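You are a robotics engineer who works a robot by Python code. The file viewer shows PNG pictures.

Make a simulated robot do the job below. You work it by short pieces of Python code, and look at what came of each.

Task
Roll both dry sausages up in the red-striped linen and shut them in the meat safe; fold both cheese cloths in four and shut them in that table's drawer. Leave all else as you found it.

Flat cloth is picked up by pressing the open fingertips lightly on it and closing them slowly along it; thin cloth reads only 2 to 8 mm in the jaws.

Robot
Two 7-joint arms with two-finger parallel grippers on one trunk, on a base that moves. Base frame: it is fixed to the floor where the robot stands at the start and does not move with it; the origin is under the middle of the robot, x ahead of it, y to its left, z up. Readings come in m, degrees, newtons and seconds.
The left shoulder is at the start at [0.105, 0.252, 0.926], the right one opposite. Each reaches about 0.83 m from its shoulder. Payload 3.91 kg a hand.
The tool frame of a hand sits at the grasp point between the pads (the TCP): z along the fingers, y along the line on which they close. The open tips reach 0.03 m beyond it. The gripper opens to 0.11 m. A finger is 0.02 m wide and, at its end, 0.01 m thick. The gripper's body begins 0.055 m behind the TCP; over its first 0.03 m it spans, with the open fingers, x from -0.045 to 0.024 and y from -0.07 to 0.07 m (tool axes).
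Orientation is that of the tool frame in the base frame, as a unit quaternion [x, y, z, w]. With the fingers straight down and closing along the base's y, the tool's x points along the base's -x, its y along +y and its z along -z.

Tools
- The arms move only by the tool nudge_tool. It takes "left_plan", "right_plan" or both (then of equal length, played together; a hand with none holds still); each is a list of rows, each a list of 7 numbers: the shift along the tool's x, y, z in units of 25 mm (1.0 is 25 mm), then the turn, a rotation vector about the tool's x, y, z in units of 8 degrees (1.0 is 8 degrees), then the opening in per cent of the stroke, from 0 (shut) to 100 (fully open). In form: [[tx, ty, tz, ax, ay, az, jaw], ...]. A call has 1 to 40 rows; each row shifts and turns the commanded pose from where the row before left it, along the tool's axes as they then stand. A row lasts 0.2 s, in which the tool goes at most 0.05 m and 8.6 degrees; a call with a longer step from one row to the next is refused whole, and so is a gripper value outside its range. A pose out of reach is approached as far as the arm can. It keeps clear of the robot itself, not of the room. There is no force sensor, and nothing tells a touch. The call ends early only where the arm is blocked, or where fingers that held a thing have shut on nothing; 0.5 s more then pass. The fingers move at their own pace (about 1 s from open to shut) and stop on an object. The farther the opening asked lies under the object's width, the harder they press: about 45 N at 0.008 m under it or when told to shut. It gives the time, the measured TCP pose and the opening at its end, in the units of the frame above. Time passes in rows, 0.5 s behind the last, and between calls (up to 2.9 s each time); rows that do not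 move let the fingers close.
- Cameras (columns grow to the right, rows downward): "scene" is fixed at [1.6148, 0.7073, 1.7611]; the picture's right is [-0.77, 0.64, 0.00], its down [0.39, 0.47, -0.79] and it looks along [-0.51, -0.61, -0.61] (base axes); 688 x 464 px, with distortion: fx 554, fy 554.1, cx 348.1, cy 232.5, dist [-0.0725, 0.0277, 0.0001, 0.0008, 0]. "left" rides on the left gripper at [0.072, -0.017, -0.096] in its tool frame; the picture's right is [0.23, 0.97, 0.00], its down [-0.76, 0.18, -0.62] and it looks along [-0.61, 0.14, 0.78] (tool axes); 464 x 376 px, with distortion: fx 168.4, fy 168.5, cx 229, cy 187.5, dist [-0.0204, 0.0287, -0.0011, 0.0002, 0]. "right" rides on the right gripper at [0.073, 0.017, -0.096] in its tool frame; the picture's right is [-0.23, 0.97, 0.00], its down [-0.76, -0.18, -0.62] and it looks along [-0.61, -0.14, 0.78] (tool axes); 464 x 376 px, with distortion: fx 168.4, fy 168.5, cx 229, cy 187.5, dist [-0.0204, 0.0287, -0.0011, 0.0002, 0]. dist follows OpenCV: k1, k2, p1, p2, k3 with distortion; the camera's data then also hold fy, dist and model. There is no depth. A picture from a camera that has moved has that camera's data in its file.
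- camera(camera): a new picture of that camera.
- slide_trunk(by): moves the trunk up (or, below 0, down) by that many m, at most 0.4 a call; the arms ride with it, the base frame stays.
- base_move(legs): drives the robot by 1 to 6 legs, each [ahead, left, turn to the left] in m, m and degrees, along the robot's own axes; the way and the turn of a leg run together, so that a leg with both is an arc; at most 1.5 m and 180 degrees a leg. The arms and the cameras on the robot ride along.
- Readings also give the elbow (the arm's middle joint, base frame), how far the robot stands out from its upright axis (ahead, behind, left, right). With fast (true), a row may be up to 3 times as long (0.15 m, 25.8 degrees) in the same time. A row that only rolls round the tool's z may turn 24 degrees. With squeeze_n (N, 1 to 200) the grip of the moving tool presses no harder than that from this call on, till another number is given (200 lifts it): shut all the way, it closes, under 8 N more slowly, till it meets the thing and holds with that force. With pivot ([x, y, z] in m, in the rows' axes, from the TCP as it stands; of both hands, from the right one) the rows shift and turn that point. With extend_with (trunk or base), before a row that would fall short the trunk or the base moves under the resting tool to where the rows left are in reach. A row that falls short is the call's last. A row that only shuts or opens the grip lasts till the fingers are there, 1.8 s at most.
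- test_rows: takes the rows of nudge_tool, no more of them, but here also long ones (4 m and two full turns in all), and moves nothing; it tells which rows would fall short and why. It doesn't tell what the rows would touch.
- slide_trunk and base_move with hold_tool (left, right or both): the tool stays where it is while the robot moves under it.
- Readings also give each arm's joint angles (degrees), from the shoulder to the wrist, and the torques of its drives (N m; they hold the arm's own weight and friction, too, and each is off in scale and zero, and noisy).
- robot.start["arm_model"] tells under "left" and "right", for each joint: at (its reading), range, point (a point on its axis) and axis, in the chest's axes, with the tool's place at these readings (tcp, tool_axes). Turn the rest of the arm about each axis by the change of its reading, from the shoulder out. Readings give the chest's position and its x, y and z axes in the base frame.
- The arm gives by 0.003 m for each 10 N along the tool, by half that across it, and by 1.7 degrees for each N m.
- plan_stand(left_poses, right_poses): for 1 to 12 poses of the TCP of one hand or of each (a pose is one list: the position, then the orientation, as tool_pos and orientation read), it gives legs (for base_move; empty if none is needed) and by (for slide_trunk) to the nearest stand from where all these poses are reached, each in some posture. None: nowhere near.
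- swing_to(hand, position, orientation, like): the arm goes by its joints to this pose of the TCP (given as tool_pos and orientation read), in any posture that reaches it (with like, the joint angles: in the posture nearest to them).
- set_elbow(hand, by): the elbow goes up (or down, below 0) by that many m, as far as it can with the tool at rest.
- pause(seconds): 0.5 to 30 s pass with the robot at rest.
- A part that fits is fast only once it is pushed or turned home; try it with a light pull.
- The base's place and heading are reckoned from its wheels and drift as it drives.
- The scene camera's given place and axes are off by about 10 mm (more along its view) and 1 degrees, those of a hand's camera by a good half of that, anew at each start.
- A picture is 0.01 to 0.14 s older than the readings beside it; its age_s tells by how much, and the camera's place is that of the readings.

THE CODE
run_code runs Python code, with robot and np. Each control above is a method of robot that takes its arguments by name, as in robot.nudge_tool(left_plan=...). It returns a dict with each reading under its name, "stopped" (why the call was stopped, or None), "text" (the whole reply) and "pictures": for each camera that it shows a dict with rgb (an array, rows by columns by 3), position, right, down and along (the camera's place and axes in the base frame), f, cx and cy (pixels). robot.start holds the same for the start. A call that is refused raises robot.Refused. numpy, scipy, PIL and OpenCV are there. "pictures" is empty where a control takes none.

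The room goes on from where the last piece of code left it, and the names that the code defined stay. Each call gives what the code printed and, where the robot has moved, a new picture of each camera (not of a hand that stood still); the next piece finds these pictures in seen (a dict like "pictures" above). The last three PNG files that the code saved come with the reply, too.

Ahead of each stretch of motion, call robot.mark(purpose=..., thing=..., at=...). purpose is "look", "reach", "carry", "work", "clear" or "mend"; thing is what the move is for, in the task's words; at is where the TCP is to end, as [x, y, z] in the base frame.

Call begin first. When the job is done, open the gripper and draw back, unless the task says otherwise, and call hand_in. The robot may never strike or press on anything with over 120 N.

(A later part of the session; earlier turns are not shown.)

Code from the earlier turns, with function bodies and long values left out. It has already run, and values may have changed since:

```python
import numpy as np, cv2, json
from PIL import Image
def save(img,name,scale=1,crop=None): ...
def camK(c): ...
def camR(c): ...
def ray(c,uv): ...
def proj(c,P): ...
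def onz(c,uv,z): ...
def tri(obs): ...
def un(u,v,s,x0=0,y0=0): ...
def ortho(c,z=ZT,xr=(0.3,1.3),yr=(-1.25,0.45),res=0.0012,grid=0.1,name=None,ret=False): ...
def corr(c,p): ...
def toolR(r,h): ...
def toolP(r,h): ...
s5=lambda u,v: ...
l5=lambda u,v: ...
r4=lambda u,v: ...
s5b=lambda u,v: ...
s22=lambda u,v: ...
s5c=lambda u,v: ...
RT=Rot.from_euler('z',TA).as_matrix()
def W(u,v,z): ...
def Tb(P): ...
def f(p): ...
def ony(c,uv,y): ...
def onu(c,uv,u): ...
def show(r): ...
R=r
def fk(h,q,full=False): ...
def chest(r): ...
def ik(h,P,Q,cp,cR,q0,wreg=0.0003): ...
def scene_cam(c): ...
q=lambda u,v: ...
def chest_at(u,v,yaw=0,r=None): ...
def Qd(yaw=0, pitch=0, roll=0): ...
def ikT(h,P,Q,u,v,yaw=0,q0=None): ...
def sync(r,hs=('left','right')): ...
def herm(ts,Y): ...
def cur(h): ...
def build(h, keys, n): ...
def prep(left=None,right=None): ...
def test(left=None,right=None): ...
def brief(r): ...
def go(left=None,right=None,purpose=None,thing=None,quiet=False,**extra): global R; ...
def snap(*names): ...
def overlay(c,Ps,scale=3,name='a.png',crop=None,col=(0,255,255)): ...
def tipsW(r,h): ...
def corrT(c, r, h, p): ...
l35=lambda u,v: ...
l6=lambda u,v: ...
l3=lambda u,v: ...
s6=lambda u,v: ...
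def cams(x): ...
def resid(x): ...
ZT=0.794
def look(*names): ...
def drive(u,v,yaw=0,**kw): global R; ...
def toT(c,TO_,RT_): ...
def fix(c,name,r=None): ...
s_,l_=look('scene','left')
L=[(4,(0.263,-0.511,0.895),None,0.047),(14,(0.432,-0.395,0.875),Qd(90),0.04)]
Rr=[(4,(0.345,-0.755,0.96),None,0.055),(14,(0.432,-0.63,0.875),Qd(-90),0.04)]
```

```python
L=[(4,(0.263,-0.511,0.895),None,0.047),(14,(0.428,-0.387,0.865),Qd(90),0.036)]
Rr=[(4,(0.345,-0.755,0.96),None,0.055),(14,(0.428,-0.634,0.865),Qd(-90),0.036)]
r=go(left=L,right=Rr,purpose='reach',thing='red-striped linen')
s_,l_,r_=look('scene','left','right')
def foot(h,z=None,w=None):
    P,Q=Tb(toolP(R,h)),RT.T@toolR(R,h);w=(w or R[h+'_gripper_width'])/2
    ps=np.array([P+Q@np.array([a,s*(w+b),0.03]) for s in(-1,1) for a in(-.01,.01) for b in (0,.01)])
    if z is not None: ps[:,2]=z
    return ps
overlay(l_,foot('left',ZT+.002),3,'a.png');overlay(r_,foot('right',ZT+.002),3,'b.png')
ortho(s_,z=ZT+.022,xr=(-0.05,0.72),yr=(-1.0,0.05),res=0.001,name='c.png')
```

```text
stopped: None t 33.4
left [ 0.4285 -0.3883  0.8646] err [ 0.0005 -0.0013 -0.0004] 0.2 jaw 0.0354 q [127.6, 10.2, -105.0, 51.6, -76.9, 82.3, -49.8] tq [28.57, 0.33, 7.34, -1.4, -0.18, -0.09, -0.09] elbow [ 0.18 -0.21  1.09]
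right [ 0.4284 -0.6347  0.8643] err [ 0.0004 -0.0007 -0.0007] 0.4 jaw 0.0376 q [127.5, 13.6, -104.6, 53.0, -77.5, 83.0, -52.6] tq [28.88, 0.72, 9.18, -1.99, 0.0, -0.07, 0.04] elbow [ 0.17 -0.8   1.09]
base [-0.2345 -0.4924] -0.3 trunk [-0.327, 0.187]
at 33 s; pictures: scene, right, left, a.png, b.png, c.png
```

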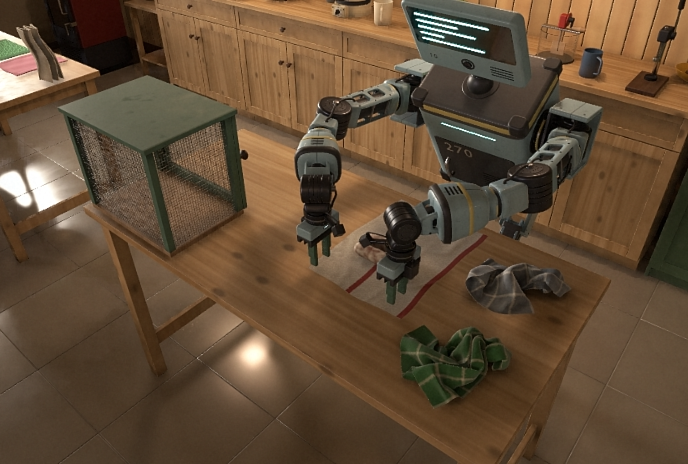

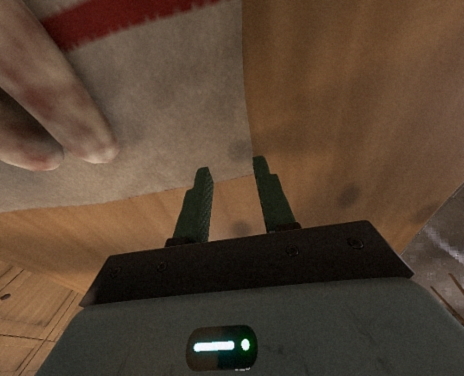

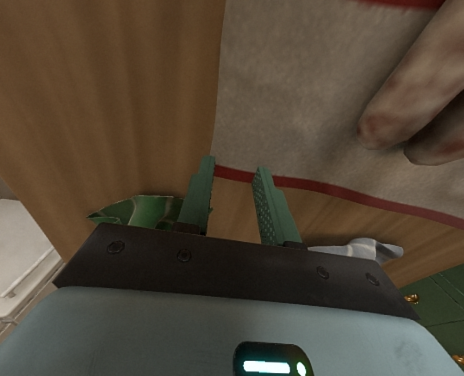

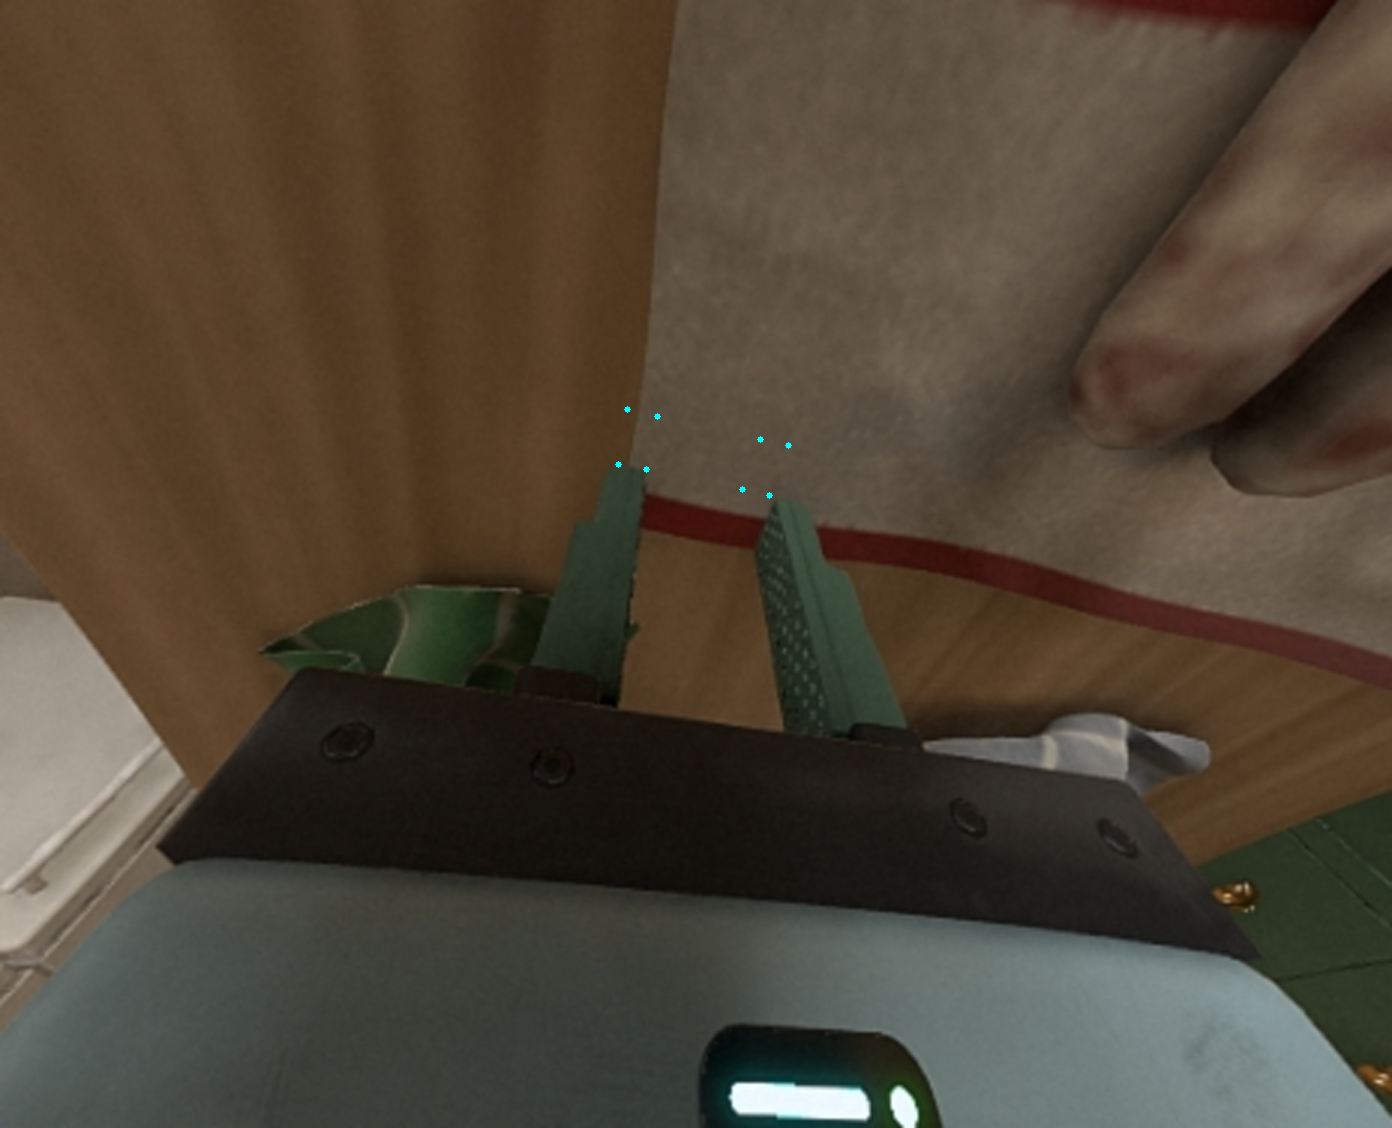

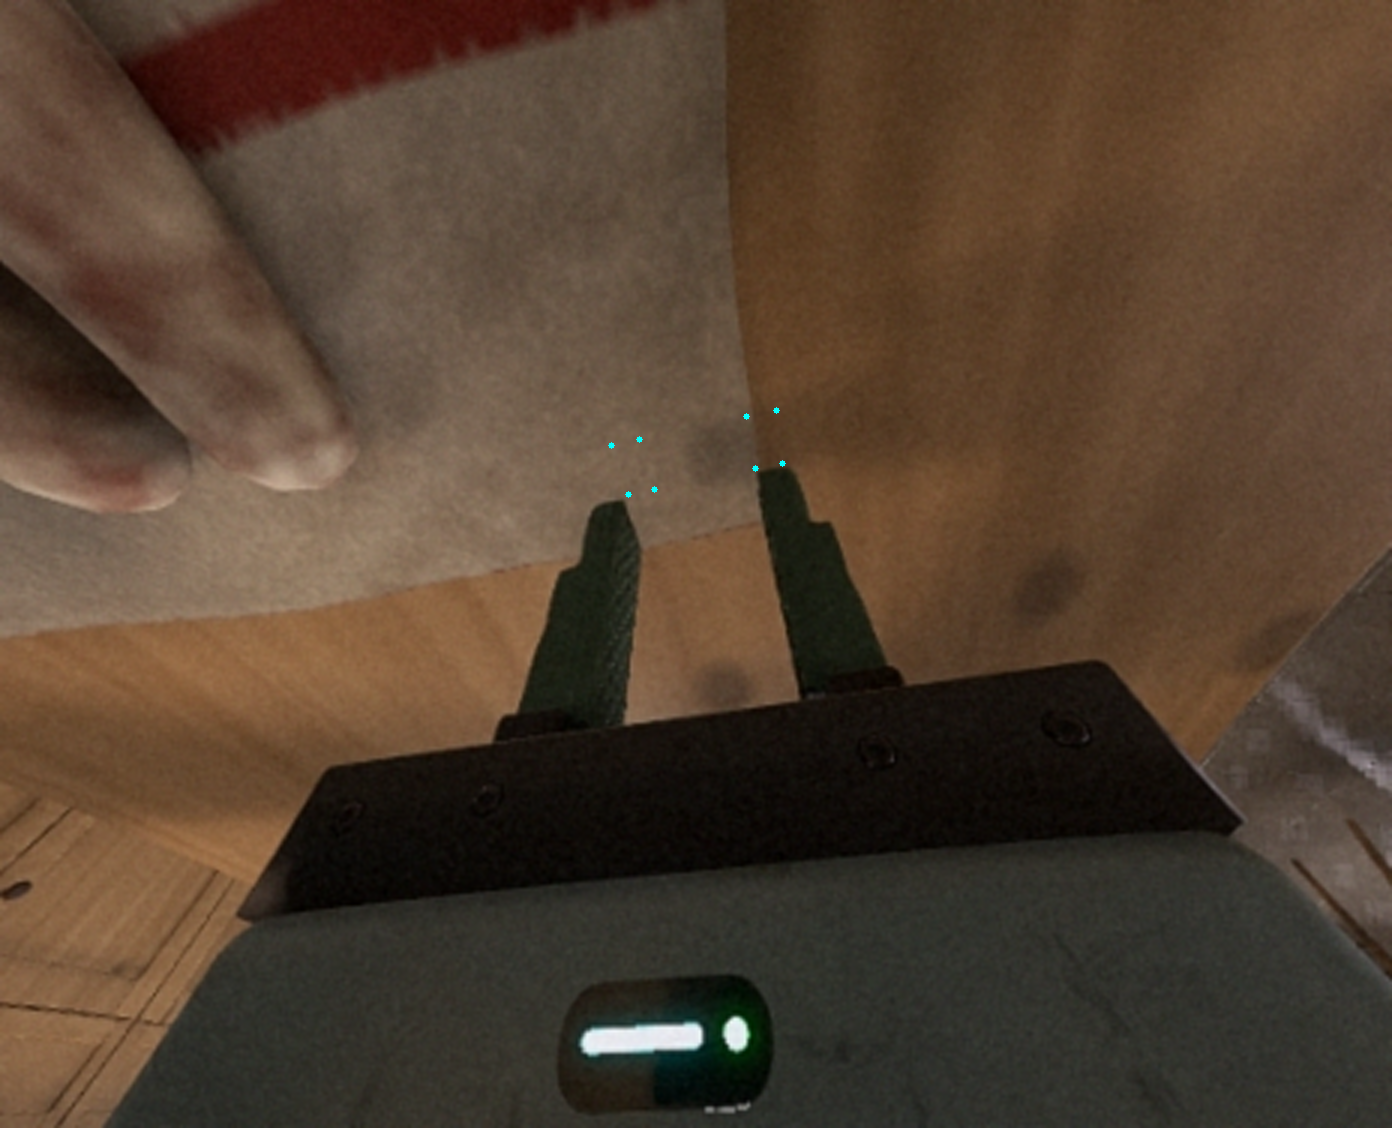

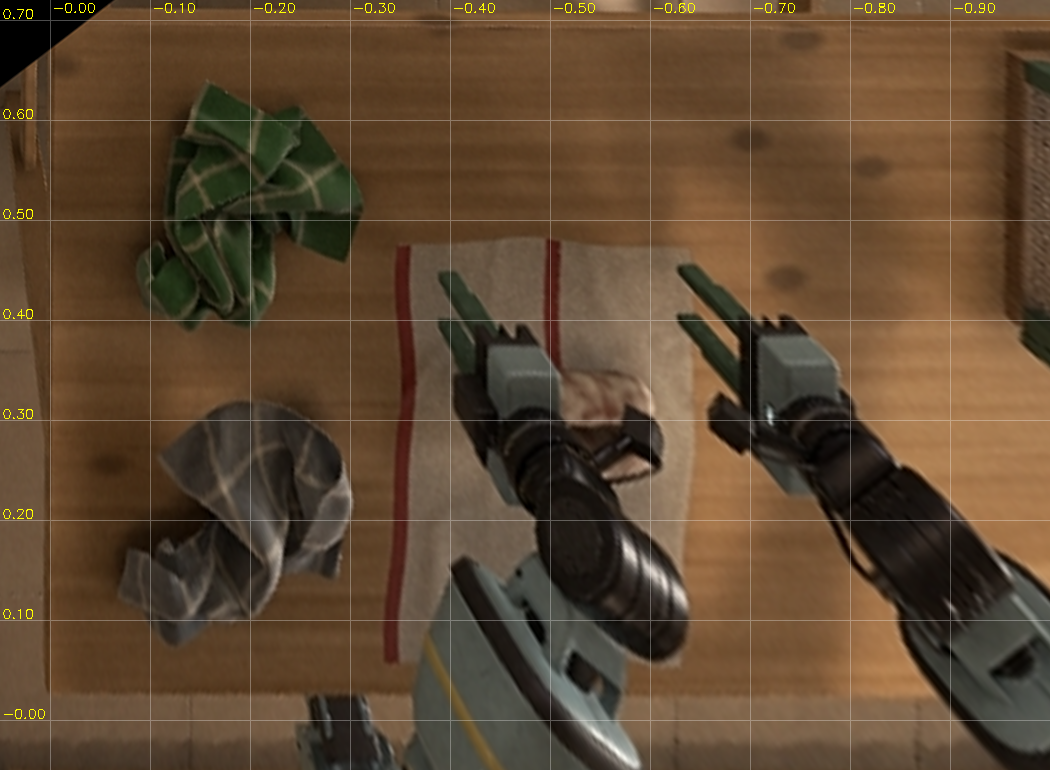

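```python
r=go(left=[(3,(0.424,-0.385,ZT+0.040),None,None),(6,(0.424,-0.385,ZT+0.029),None,None)],right=[(3,(0.421,-0.636,ZT+0.040),None,None),(6,(0.421,-0.636,ZT+0.029),None,None)],purpose='reach',thing='red-striped linen')
l_,r_=look('left','right')
def pair(a,b,name='a.png',scale=4,crop=(130,80,330,260)):
    x0,y0,x1,y1=crop
    Image.fromarray(cv2.resize(np.hstack([a['rgb'][y0:y1,x0:x1],b['rgb'][y0:y1,x0:x1]]),None,fx=scale,fy=scale,interpolation=cv2.INTER_CUBIC)).save(name)
pair(l_,r_)
```

```text
stopped: None t 34.9
left [ 0.4239 -0.3851  0.8293] err [-0.0001 -0.0001  0.0063] 0.3 jaw 0.0354 q [124.4, 10.6, -105.8, 52.2, -78.6, 79.1, -49.4] tq [20.7, -0.5, 5.02, -0.85, -0.05, -0.27, -0.14] elbow [ 0.18 -0.21  1.07]
right [ 0.4215 -0.6367  0.836 ] err [ 0.0005 -0.0007  0.013 ] 0.5 jaw 0.0348 q [125.2, 15.0, -105.4, 55.9, -79.5, 79.5, -50.7] tq [9.38, -0.48, 1.3, -0.51, 0.06, -0.24, -0.05] elbow [ 0.17 -0.8   1.07]
base [-0.2345 -0.4924] -0.3 trunk [-0.327, 0.187]
at 35 s; pictures: scene, right, left, a.png
```

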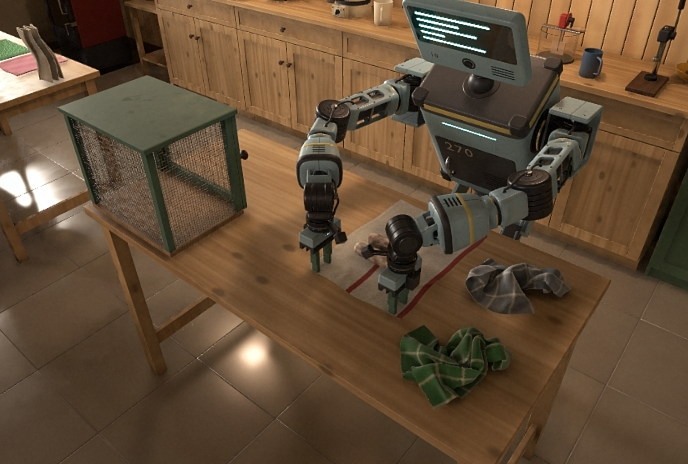

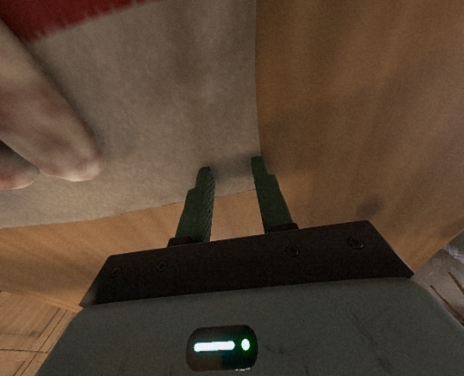

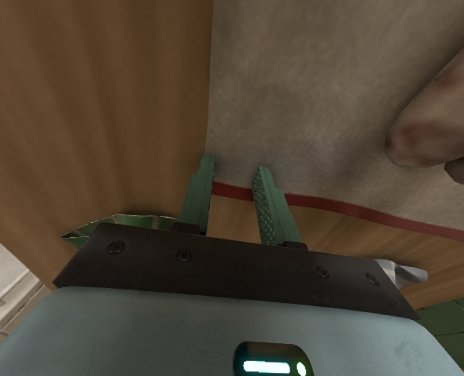

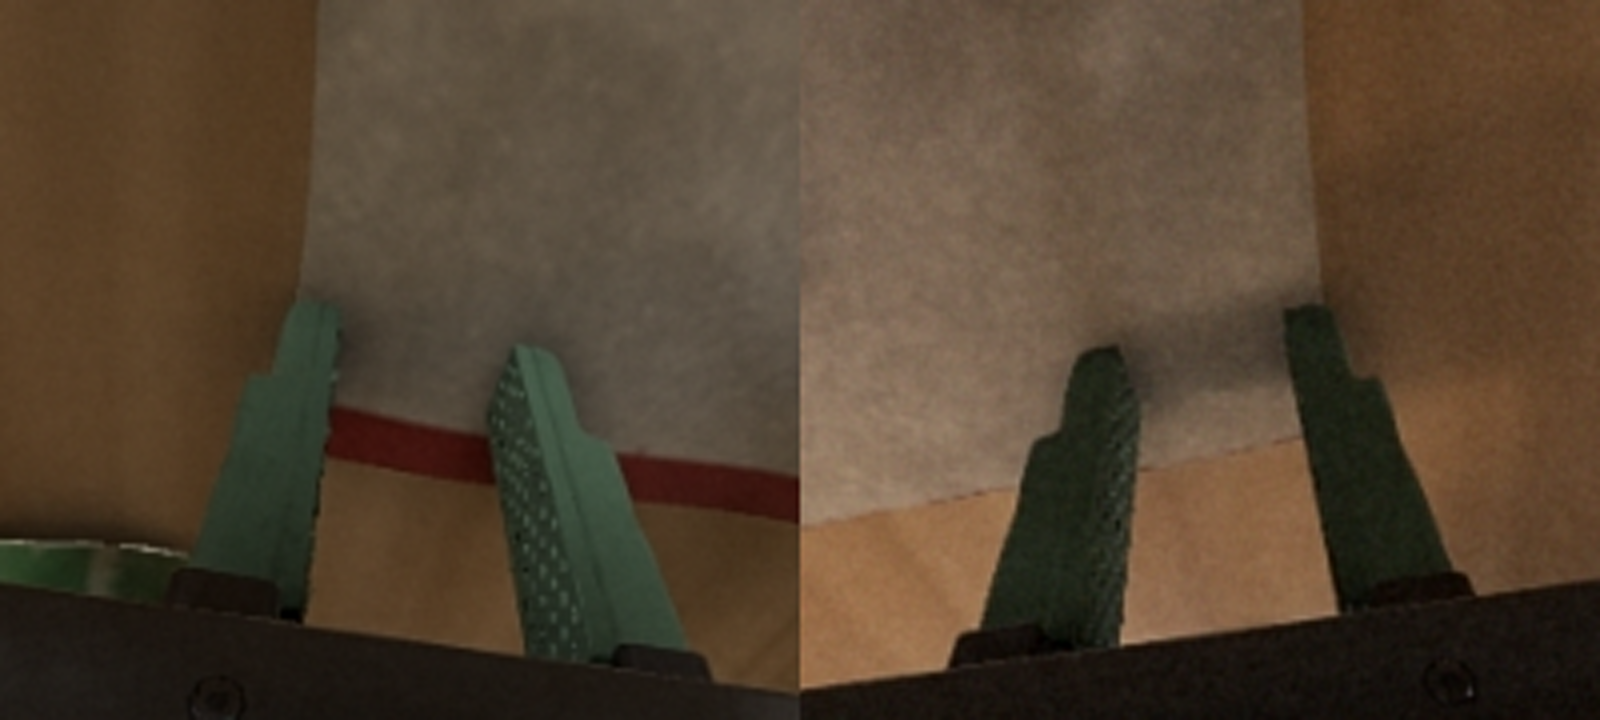

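```python
r=go(left=[(1,(0.424,-0.385,0.826),None,None),(7,None,None,0.0)],right=[(1,(0.421,-0.636,0.833),None,None),(7,None,None,0.0)],purpose='work',thing='red-striped linen',squeeze_n=40)
s_,l_,r_=look('scene','left','right');pair(l_,r_)
```

```text
stopped: None t 37.9
left [ 0.4242 -0.3863  0.83  ] err [ 0.0002 -0.0013  0.004 ] 0.3 jaw 0.0016 q [124.6, 10.7, -105.7, 52.6, -78.6, 79.2, -49.2] tq [23.34, 0.14, 5.56, -1.6, -0.47, -0.14, -0.12] elbow [ 0.18 -0.21  1.07]
right [ 0.421  -0.6362  0.8362] err [-0.     -0.0002  0.0032] 0.3 jaw 0.0016 q [125.3, 15.1, -105.2, 56.2, -79.4, 79.9, -50.9] tq [23.19, 0.94, 6.67, -2.45, -0.34, -0.09, -0.03] elbow [ 0.17 -0.81  1.07]
base [-0.2345 -0.4924] -0.3 trunk [-0.327, 0.187]
at 38 s; pictures: scene, right, left, a.png
```

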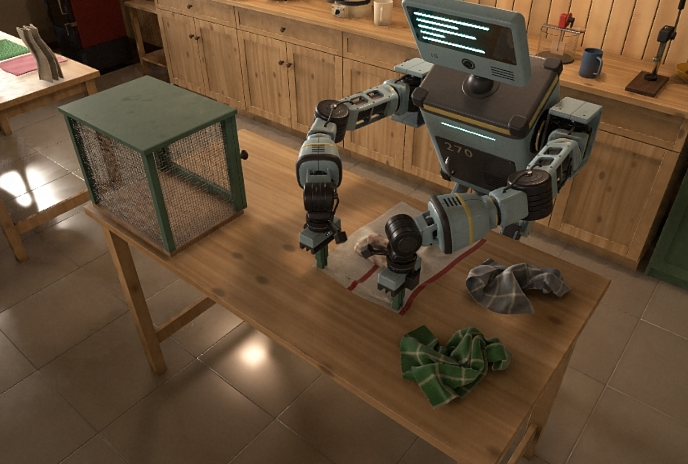

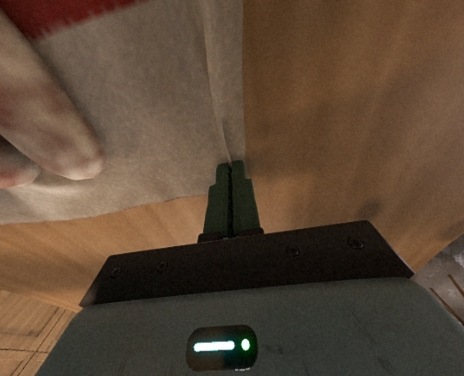

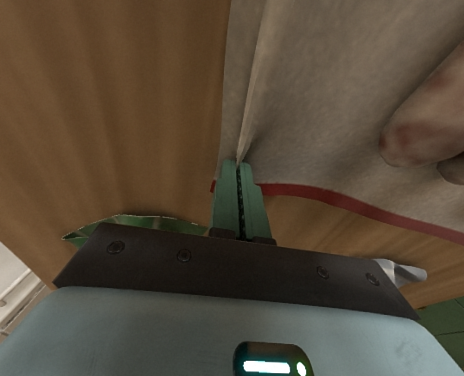

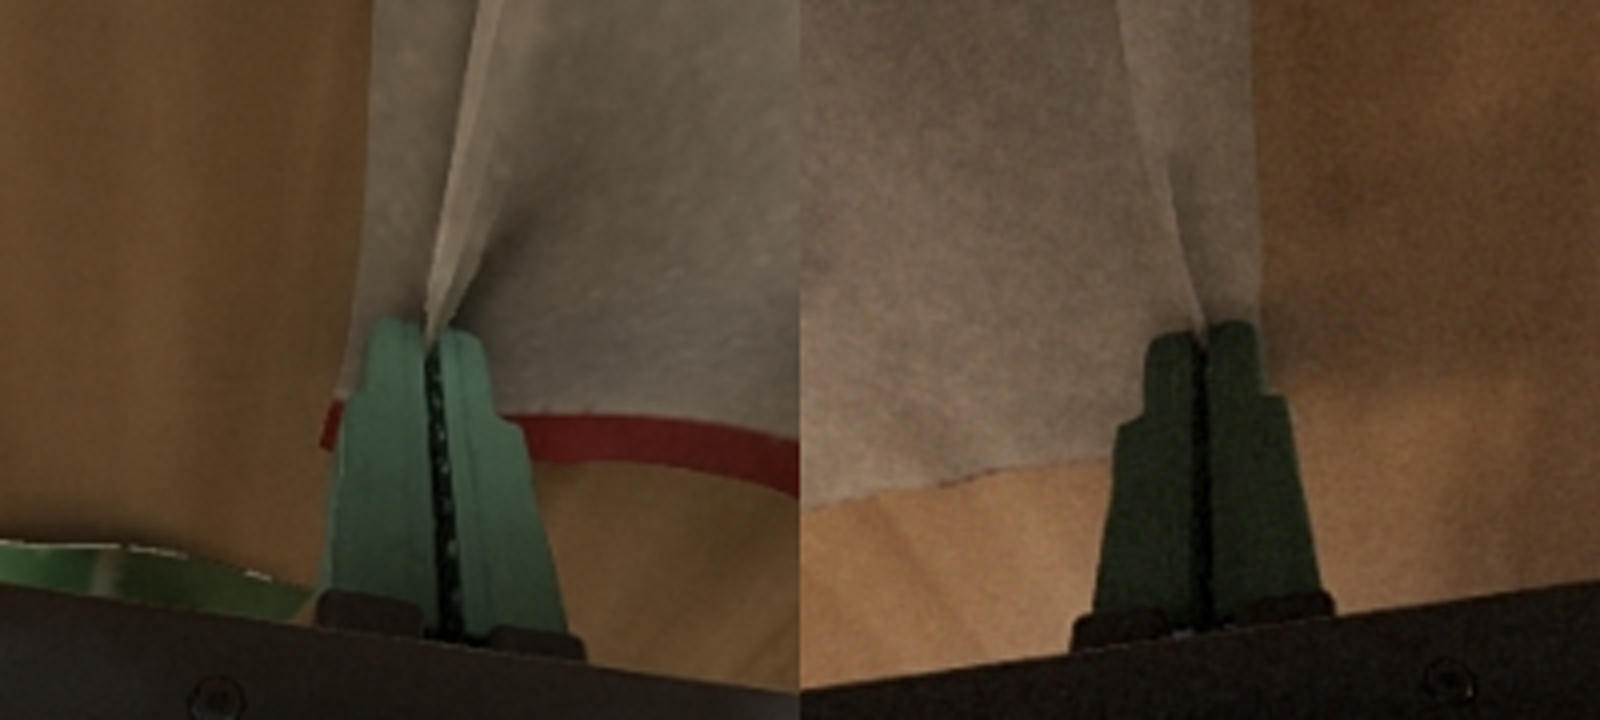

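```python
ZT=0.799
ims=[ortho(c,z=ZT+.021,xr=(0.15,0.5),yr=(-0.75,-0.28),res=0.0007,grid=0.05,ret=True) for c in (l_,r_)]
Image.fromarray(np.hstack(ims)).save('a.png')
ortho(s_,z=ZT-0.003,xr=(-0.05,0.6),yr=(-0.8,-0.2),res=0.0008,grid=0.05,name='b.png')
```

```text
at 38 s; pictures: a.png, b.png
```

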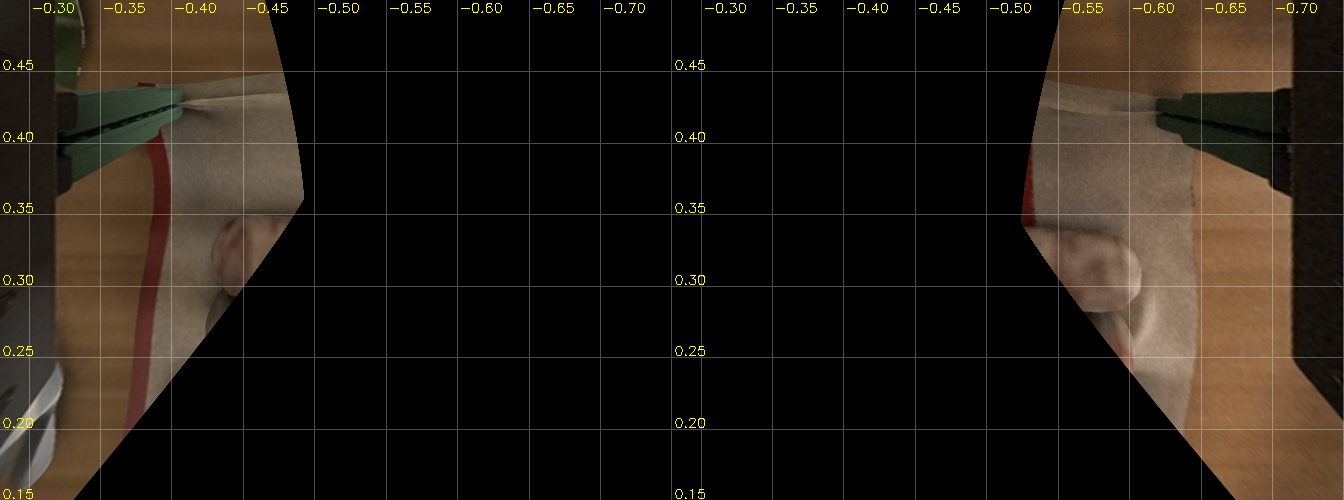

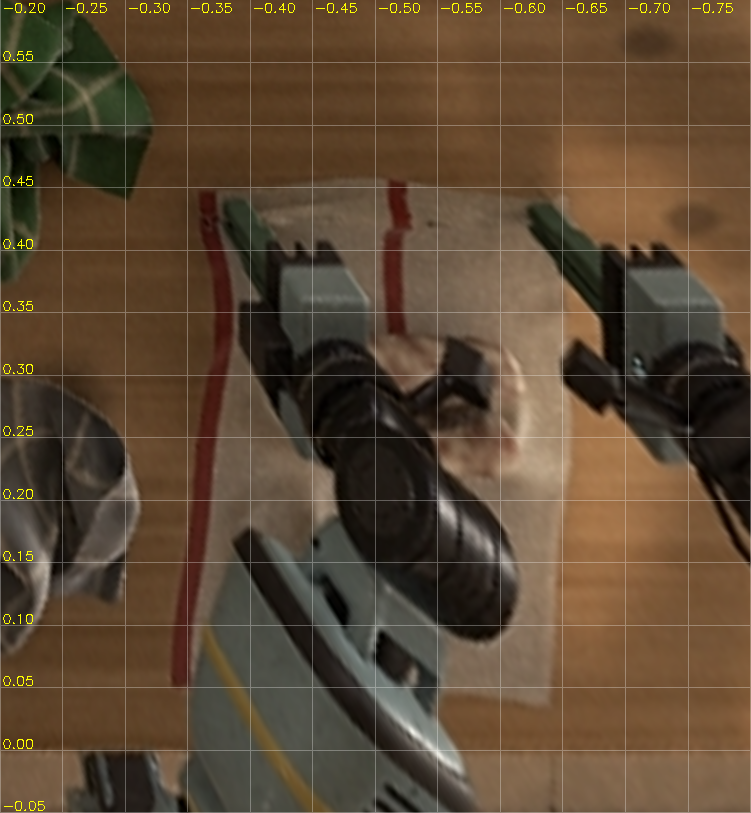

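```python
DZ={'left':0.0,'right':0.006}
def tip(h,u,v,hh,Q): return np.array([u,v,ZT+hh+DZ[h]])-Q[:,2]*0.03
arc=[(4,0.408,0.038,0),(8,0.355,0.080,6),(12,0.305,0.074,15),(17,0.266,0.046,25)]
L=[(n,tip('left',u+0.002,-0.385,hh,Qd(90,p)),Qd(90,p),None) for n,u,hh,p in arc]
Rr=[(n,tip('right',u-0.002,-0.636,hh,Qd(-90,p)),Qd(-90,p),None) for n,u,hh,p in arc]
t=test(left=L,right=Rr)
if t.get('every row is in reach') is not None:
    r=go(left=L,right=Rr,purpose='work',thing='red-striped linen')
    s_,l_,r_=look('scene','left','right');save(s_['rgb'],'a.png',5,(290,150,530,340))
```

```text
every row is in reach
stopped: None t 41.8
left [ 0.2565 -0.3866  0.8729] err [ 0.0011 -0.0016  0.0007] 0.2 jaw 0.0016 q [140.6, 30.2, -113.8, 121.9, -109.9, 70.9, 6.8] tq [19.11, 0.0, 8.7, -1.61, -0.67, 0.37, -0.07] elbow [ 0.14 -0.1   1.15]
right [ 0.2522 -0.6364  0.8783] err [ 0.0008 -0.0004  0.0001] 0.5 jaw 0.0016 q [139.1, 37.7, -111.5, 124.9, -110.7, 72.1, 1.1] tq [19.34, -0.23, 10.63, -2.02, -0.41, 0.48, -0.05] elbow [ 0.11 -0.93  1.14]
base [-0.2345 -0.4924] -0.3 trunk [-0.327, 0.187]
at 42 s; pictures: scene, right, left, a.png
```

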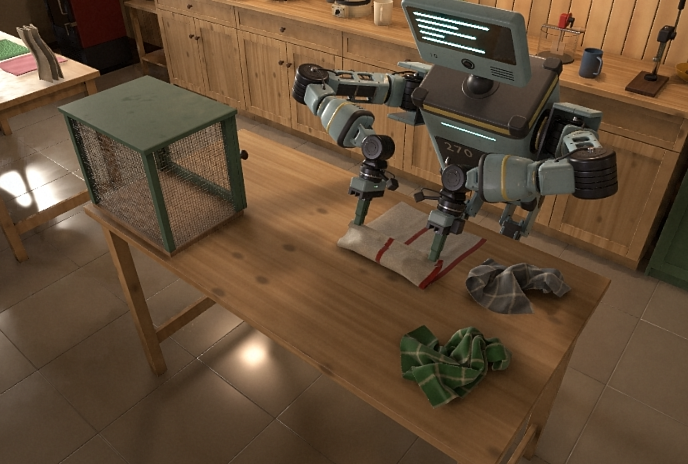

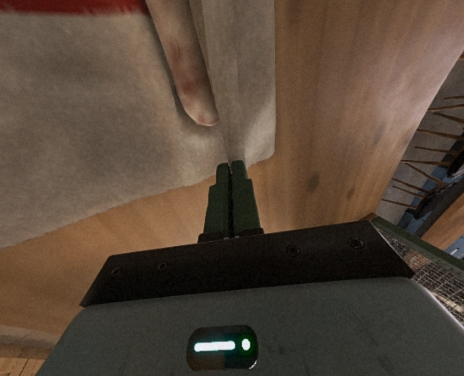

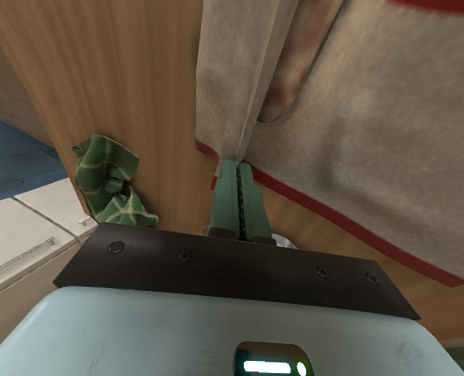

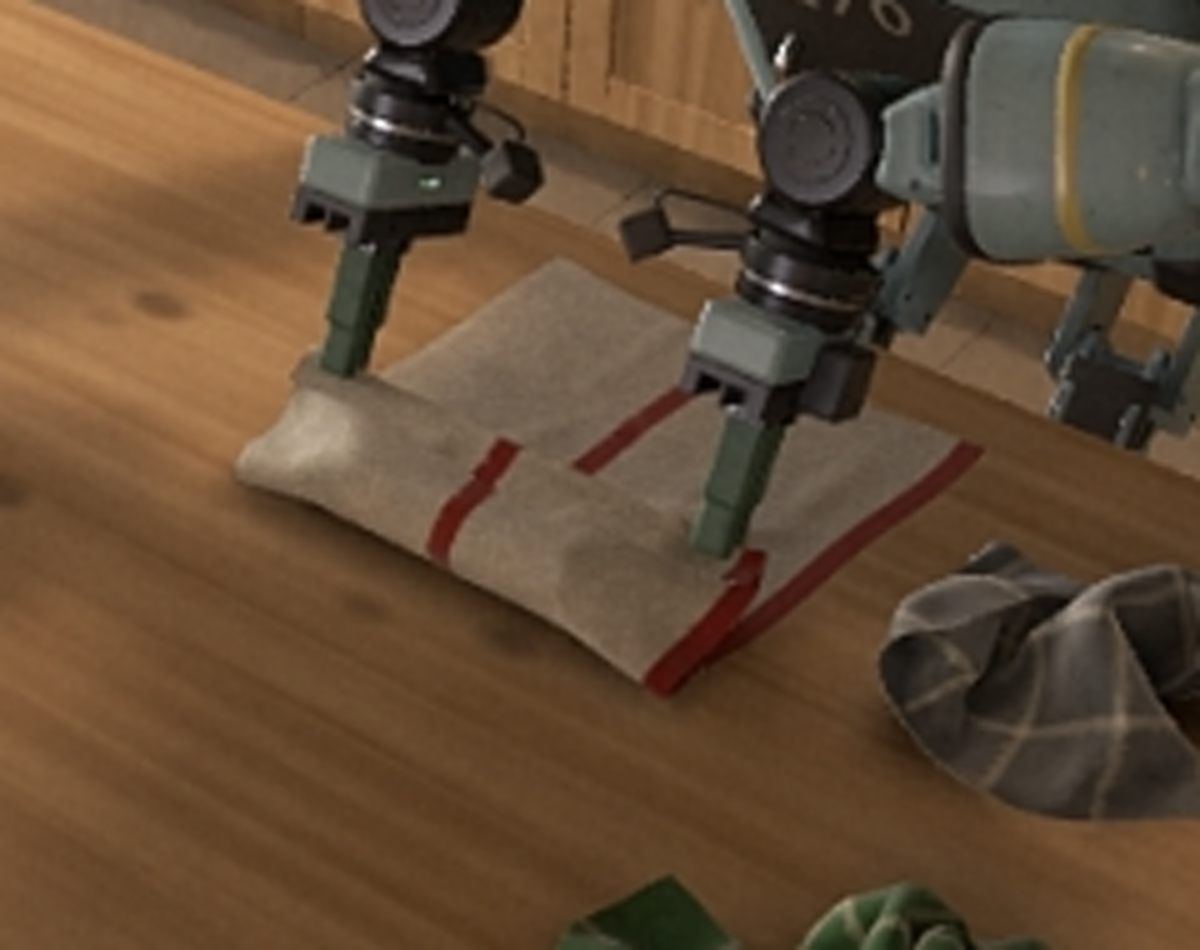

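```python
def tangent(c,uv,rad,side,hc=0.0215):
    # centre u of a cylinder along v at height hc, touched by this ray
    o,d=ray(c,uv);p=o+d*(ZT+hc+c.get('dz',0)-o[2])/d[2];th=np.arctan2(d[0],-d[2]);return round(p[0]+side*rad/np.cos(th),4),round(p[1],3)
r_['dz']=0.006
save(l_['rgb'],'a.png',4,(130,0,464,280));save(r_['rgb'],'b.png',4,(0,0,334,280))
print('R',tangent(l_,(317,60),.0205,1),tangent(l_,(343,3),.0205,1),tangent(r_,(162,62),.0205,1),tangent(r_,(147,3),.0205,1))
print('F',tangent(l_,(196,70),.022,-1),tangent(l_,(202,5),.022,-1),tangent(r_,(275,70),.022,-1),tangent(r_,(273,5),.022,-1))
```

```text
R (np.float64(0.2654), np.float64(-0.471)) (np.float64(0.2656), np.float64(-0.494)) (np.float64(0.2634), np.float64(-0.551)) (np.float64(0.2675), np.float64(-0.526))
F (np.float64(0.3061), np.float64(-0.445)) (np.float64(0.3055), np.float64(-0.482)) (np.float64(0.3041), np.float64(-0.576)) (np.float64(0.304), np.float64(-0.538))
at 42 s; pictures: a.png, b.png
```

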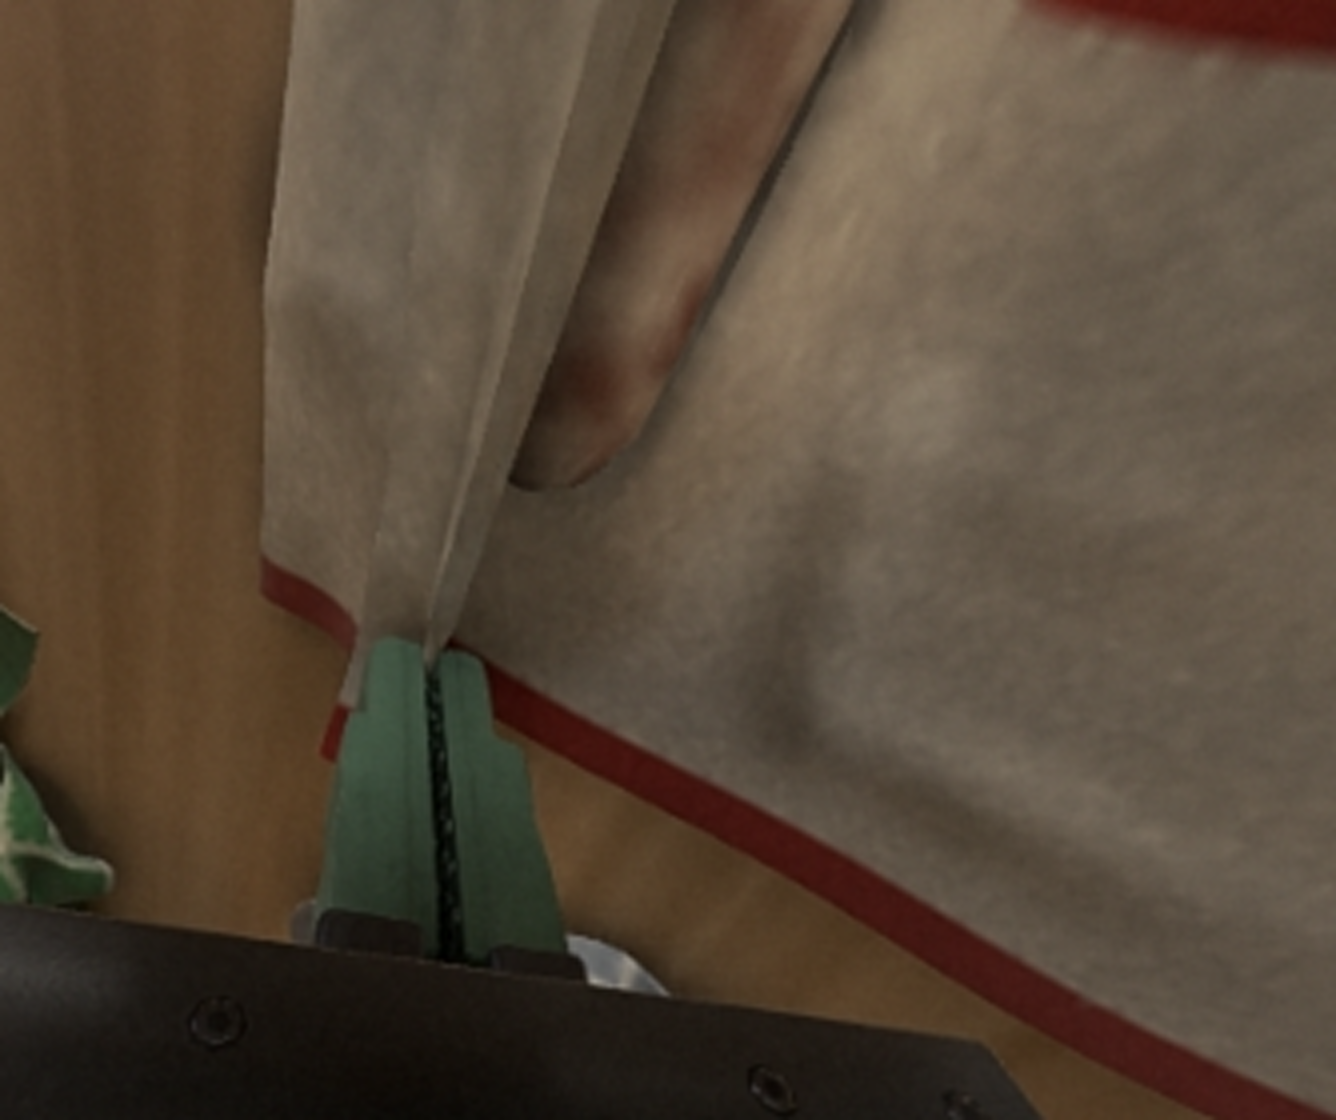

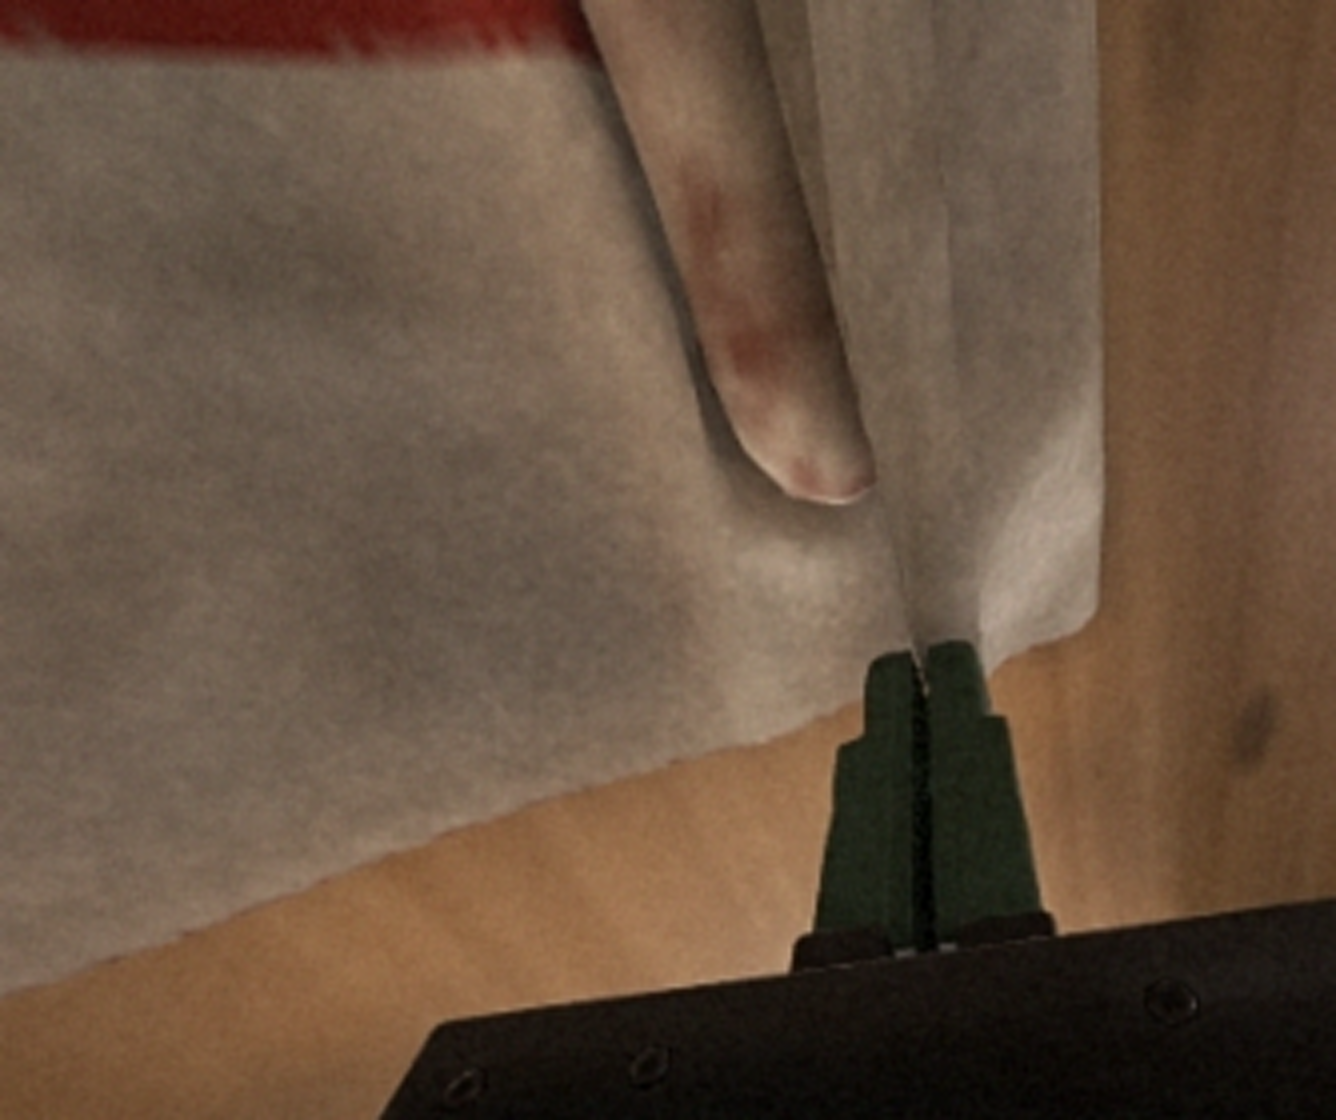

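```python
L=[(4,tip('left',0.253,-0.385,0.034,Qd(90,25)),None,None)];Rr=[(4,tip('right',0.249,-0.636,0.034,Qd(-90,25)),None,None)]
r=go(left=L,right=Rr,purpose='work',thing='red-striped linen',quiet=True)
r=go(left=[(1,None,None,0.03)],right=[(1,None,None,0.03)],purpose='clear',thing='red-striped linen',quiet=True)
L=[(4,tip('left',0.228,-0.383,0.075,Qd(90,20)),Qd(90,20),0.036),(9,tip('left',0.15,-0.378,0.085,Qd(90,8)),Qd(90,8),0.036),(14,tip('left',0.08,-0.372,0.04,Qd(90,0)),Qd(90,0),0.036)]
Rr=[(4,tip('right',0.224,-0.634,0.075,Qd(-90,20)),Qd(-90,20),0.036),(9,tip('right',0.145,-0.628,0.085,Qd(-90,8)),Qd(-90,8),0.036),(14,tip('right',0.07,-0.618,0.04,Qd(-90,0)),Qd(-90,0),0.036)]
t=test(left=L,right=Rr)
s_=look('scene');save(s_['rgb'],'a.png',5,(290,150,530,340))
```

```text
every row is in reach
at 44 s; pictures: scene, right, left, a.png
```

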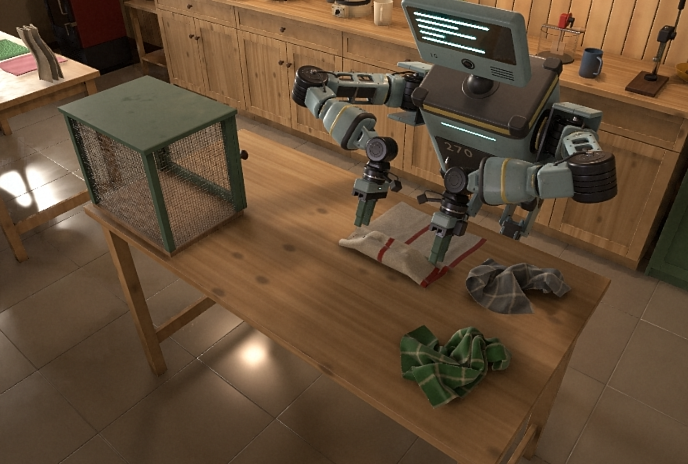

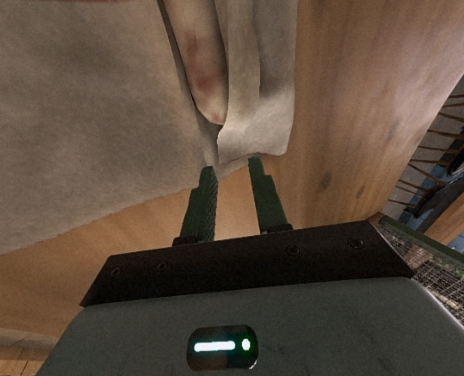

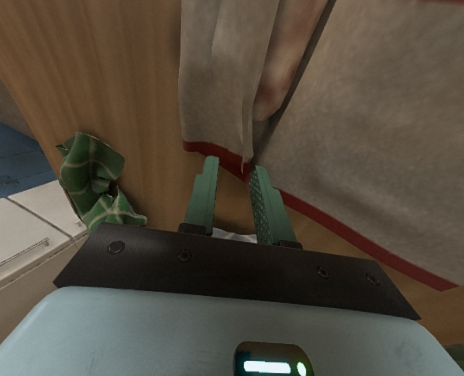

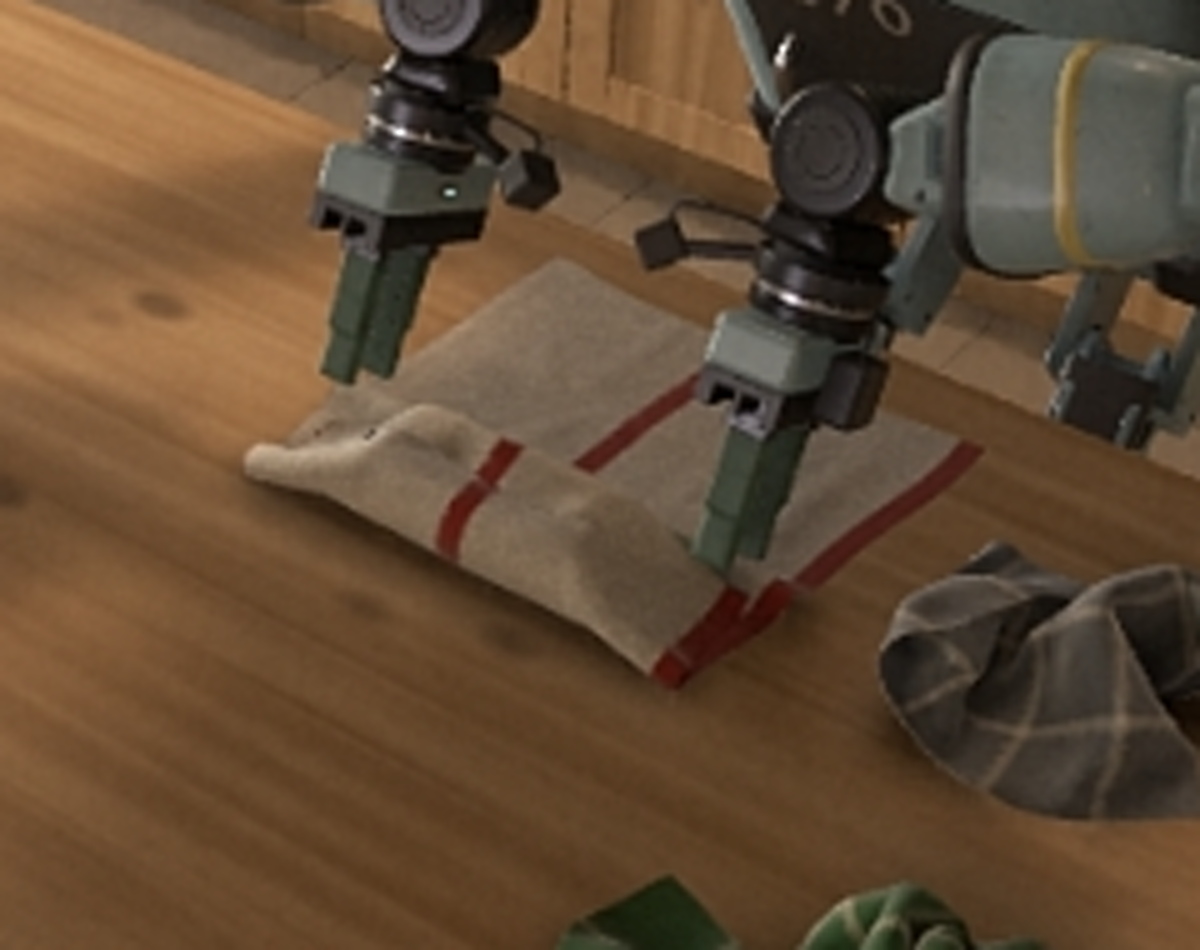

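```python
for K in (L,Rr):
    for i in range(len(K)): K[i]=K[i][:3]+(0.03,)
r=go(left=L,right=Rr,purpose='reach',thing='red-striped linen')
s_,l_,r_=look('scene','left','right')
def pairo(l_,r_,name='a.png',scale=4,crop=(130,60,330,260),hh=0.0,w=None):
    out=[]
    for c,h in ((l_,'left'),(r_,'right')):
        overlay(c,foot(h,ZT+DZ[h]+hh,w),scale,'tmp.jpg',crop);out.append(np.array(Image.open('tmp.jpg')))
    Image.fromarray(np.hstack(out)).save(name)
pairo(l_,r_)
ims=[ortho(c,z=ZT+DZ[h],xr=(-0.02,0.38),yr=(-0.75,-0.28),res=0.0007,grid=0.05,ret=True) for c,h in ((l_,'left'),(r_,'right'))]
Image.fromarray(np.hstack(ims)).save('b.png')
```

```text
stopped: None t 46.8
left [ 0.0813 -0.3721  0.8688] err [ 0.0013 -0.0001 -0.0002] 0.1 jaw 0.0296 q [140.5, 33.9, -109.1, 140.9, -86.8, 72.9, 14.5] tq [16.5, -0.47, 8.19, -0.94, -0.05, 0.02, -0.07] elbow [ 0.13 -0.08  1.15]
right [ 0.0697 -0.6187  0.8747] err [-0.0003 -0.0007 -0.0003] 0.2 jaw 0.0296 q [139.5, 35.0, -106.6, 142.8, -86.1, 74.8, 14.6] tq [15.95, 0.07, 9.29, -1.47, 0.16, -0.03, -0.04] elbow [ 0.12 -0.91  1.14]
base [-0.2345 -0.4924] -0.3 trunk [-0.327, 0.187]
at 47 s; pictures: scene, right, left, a.png, b.png
```

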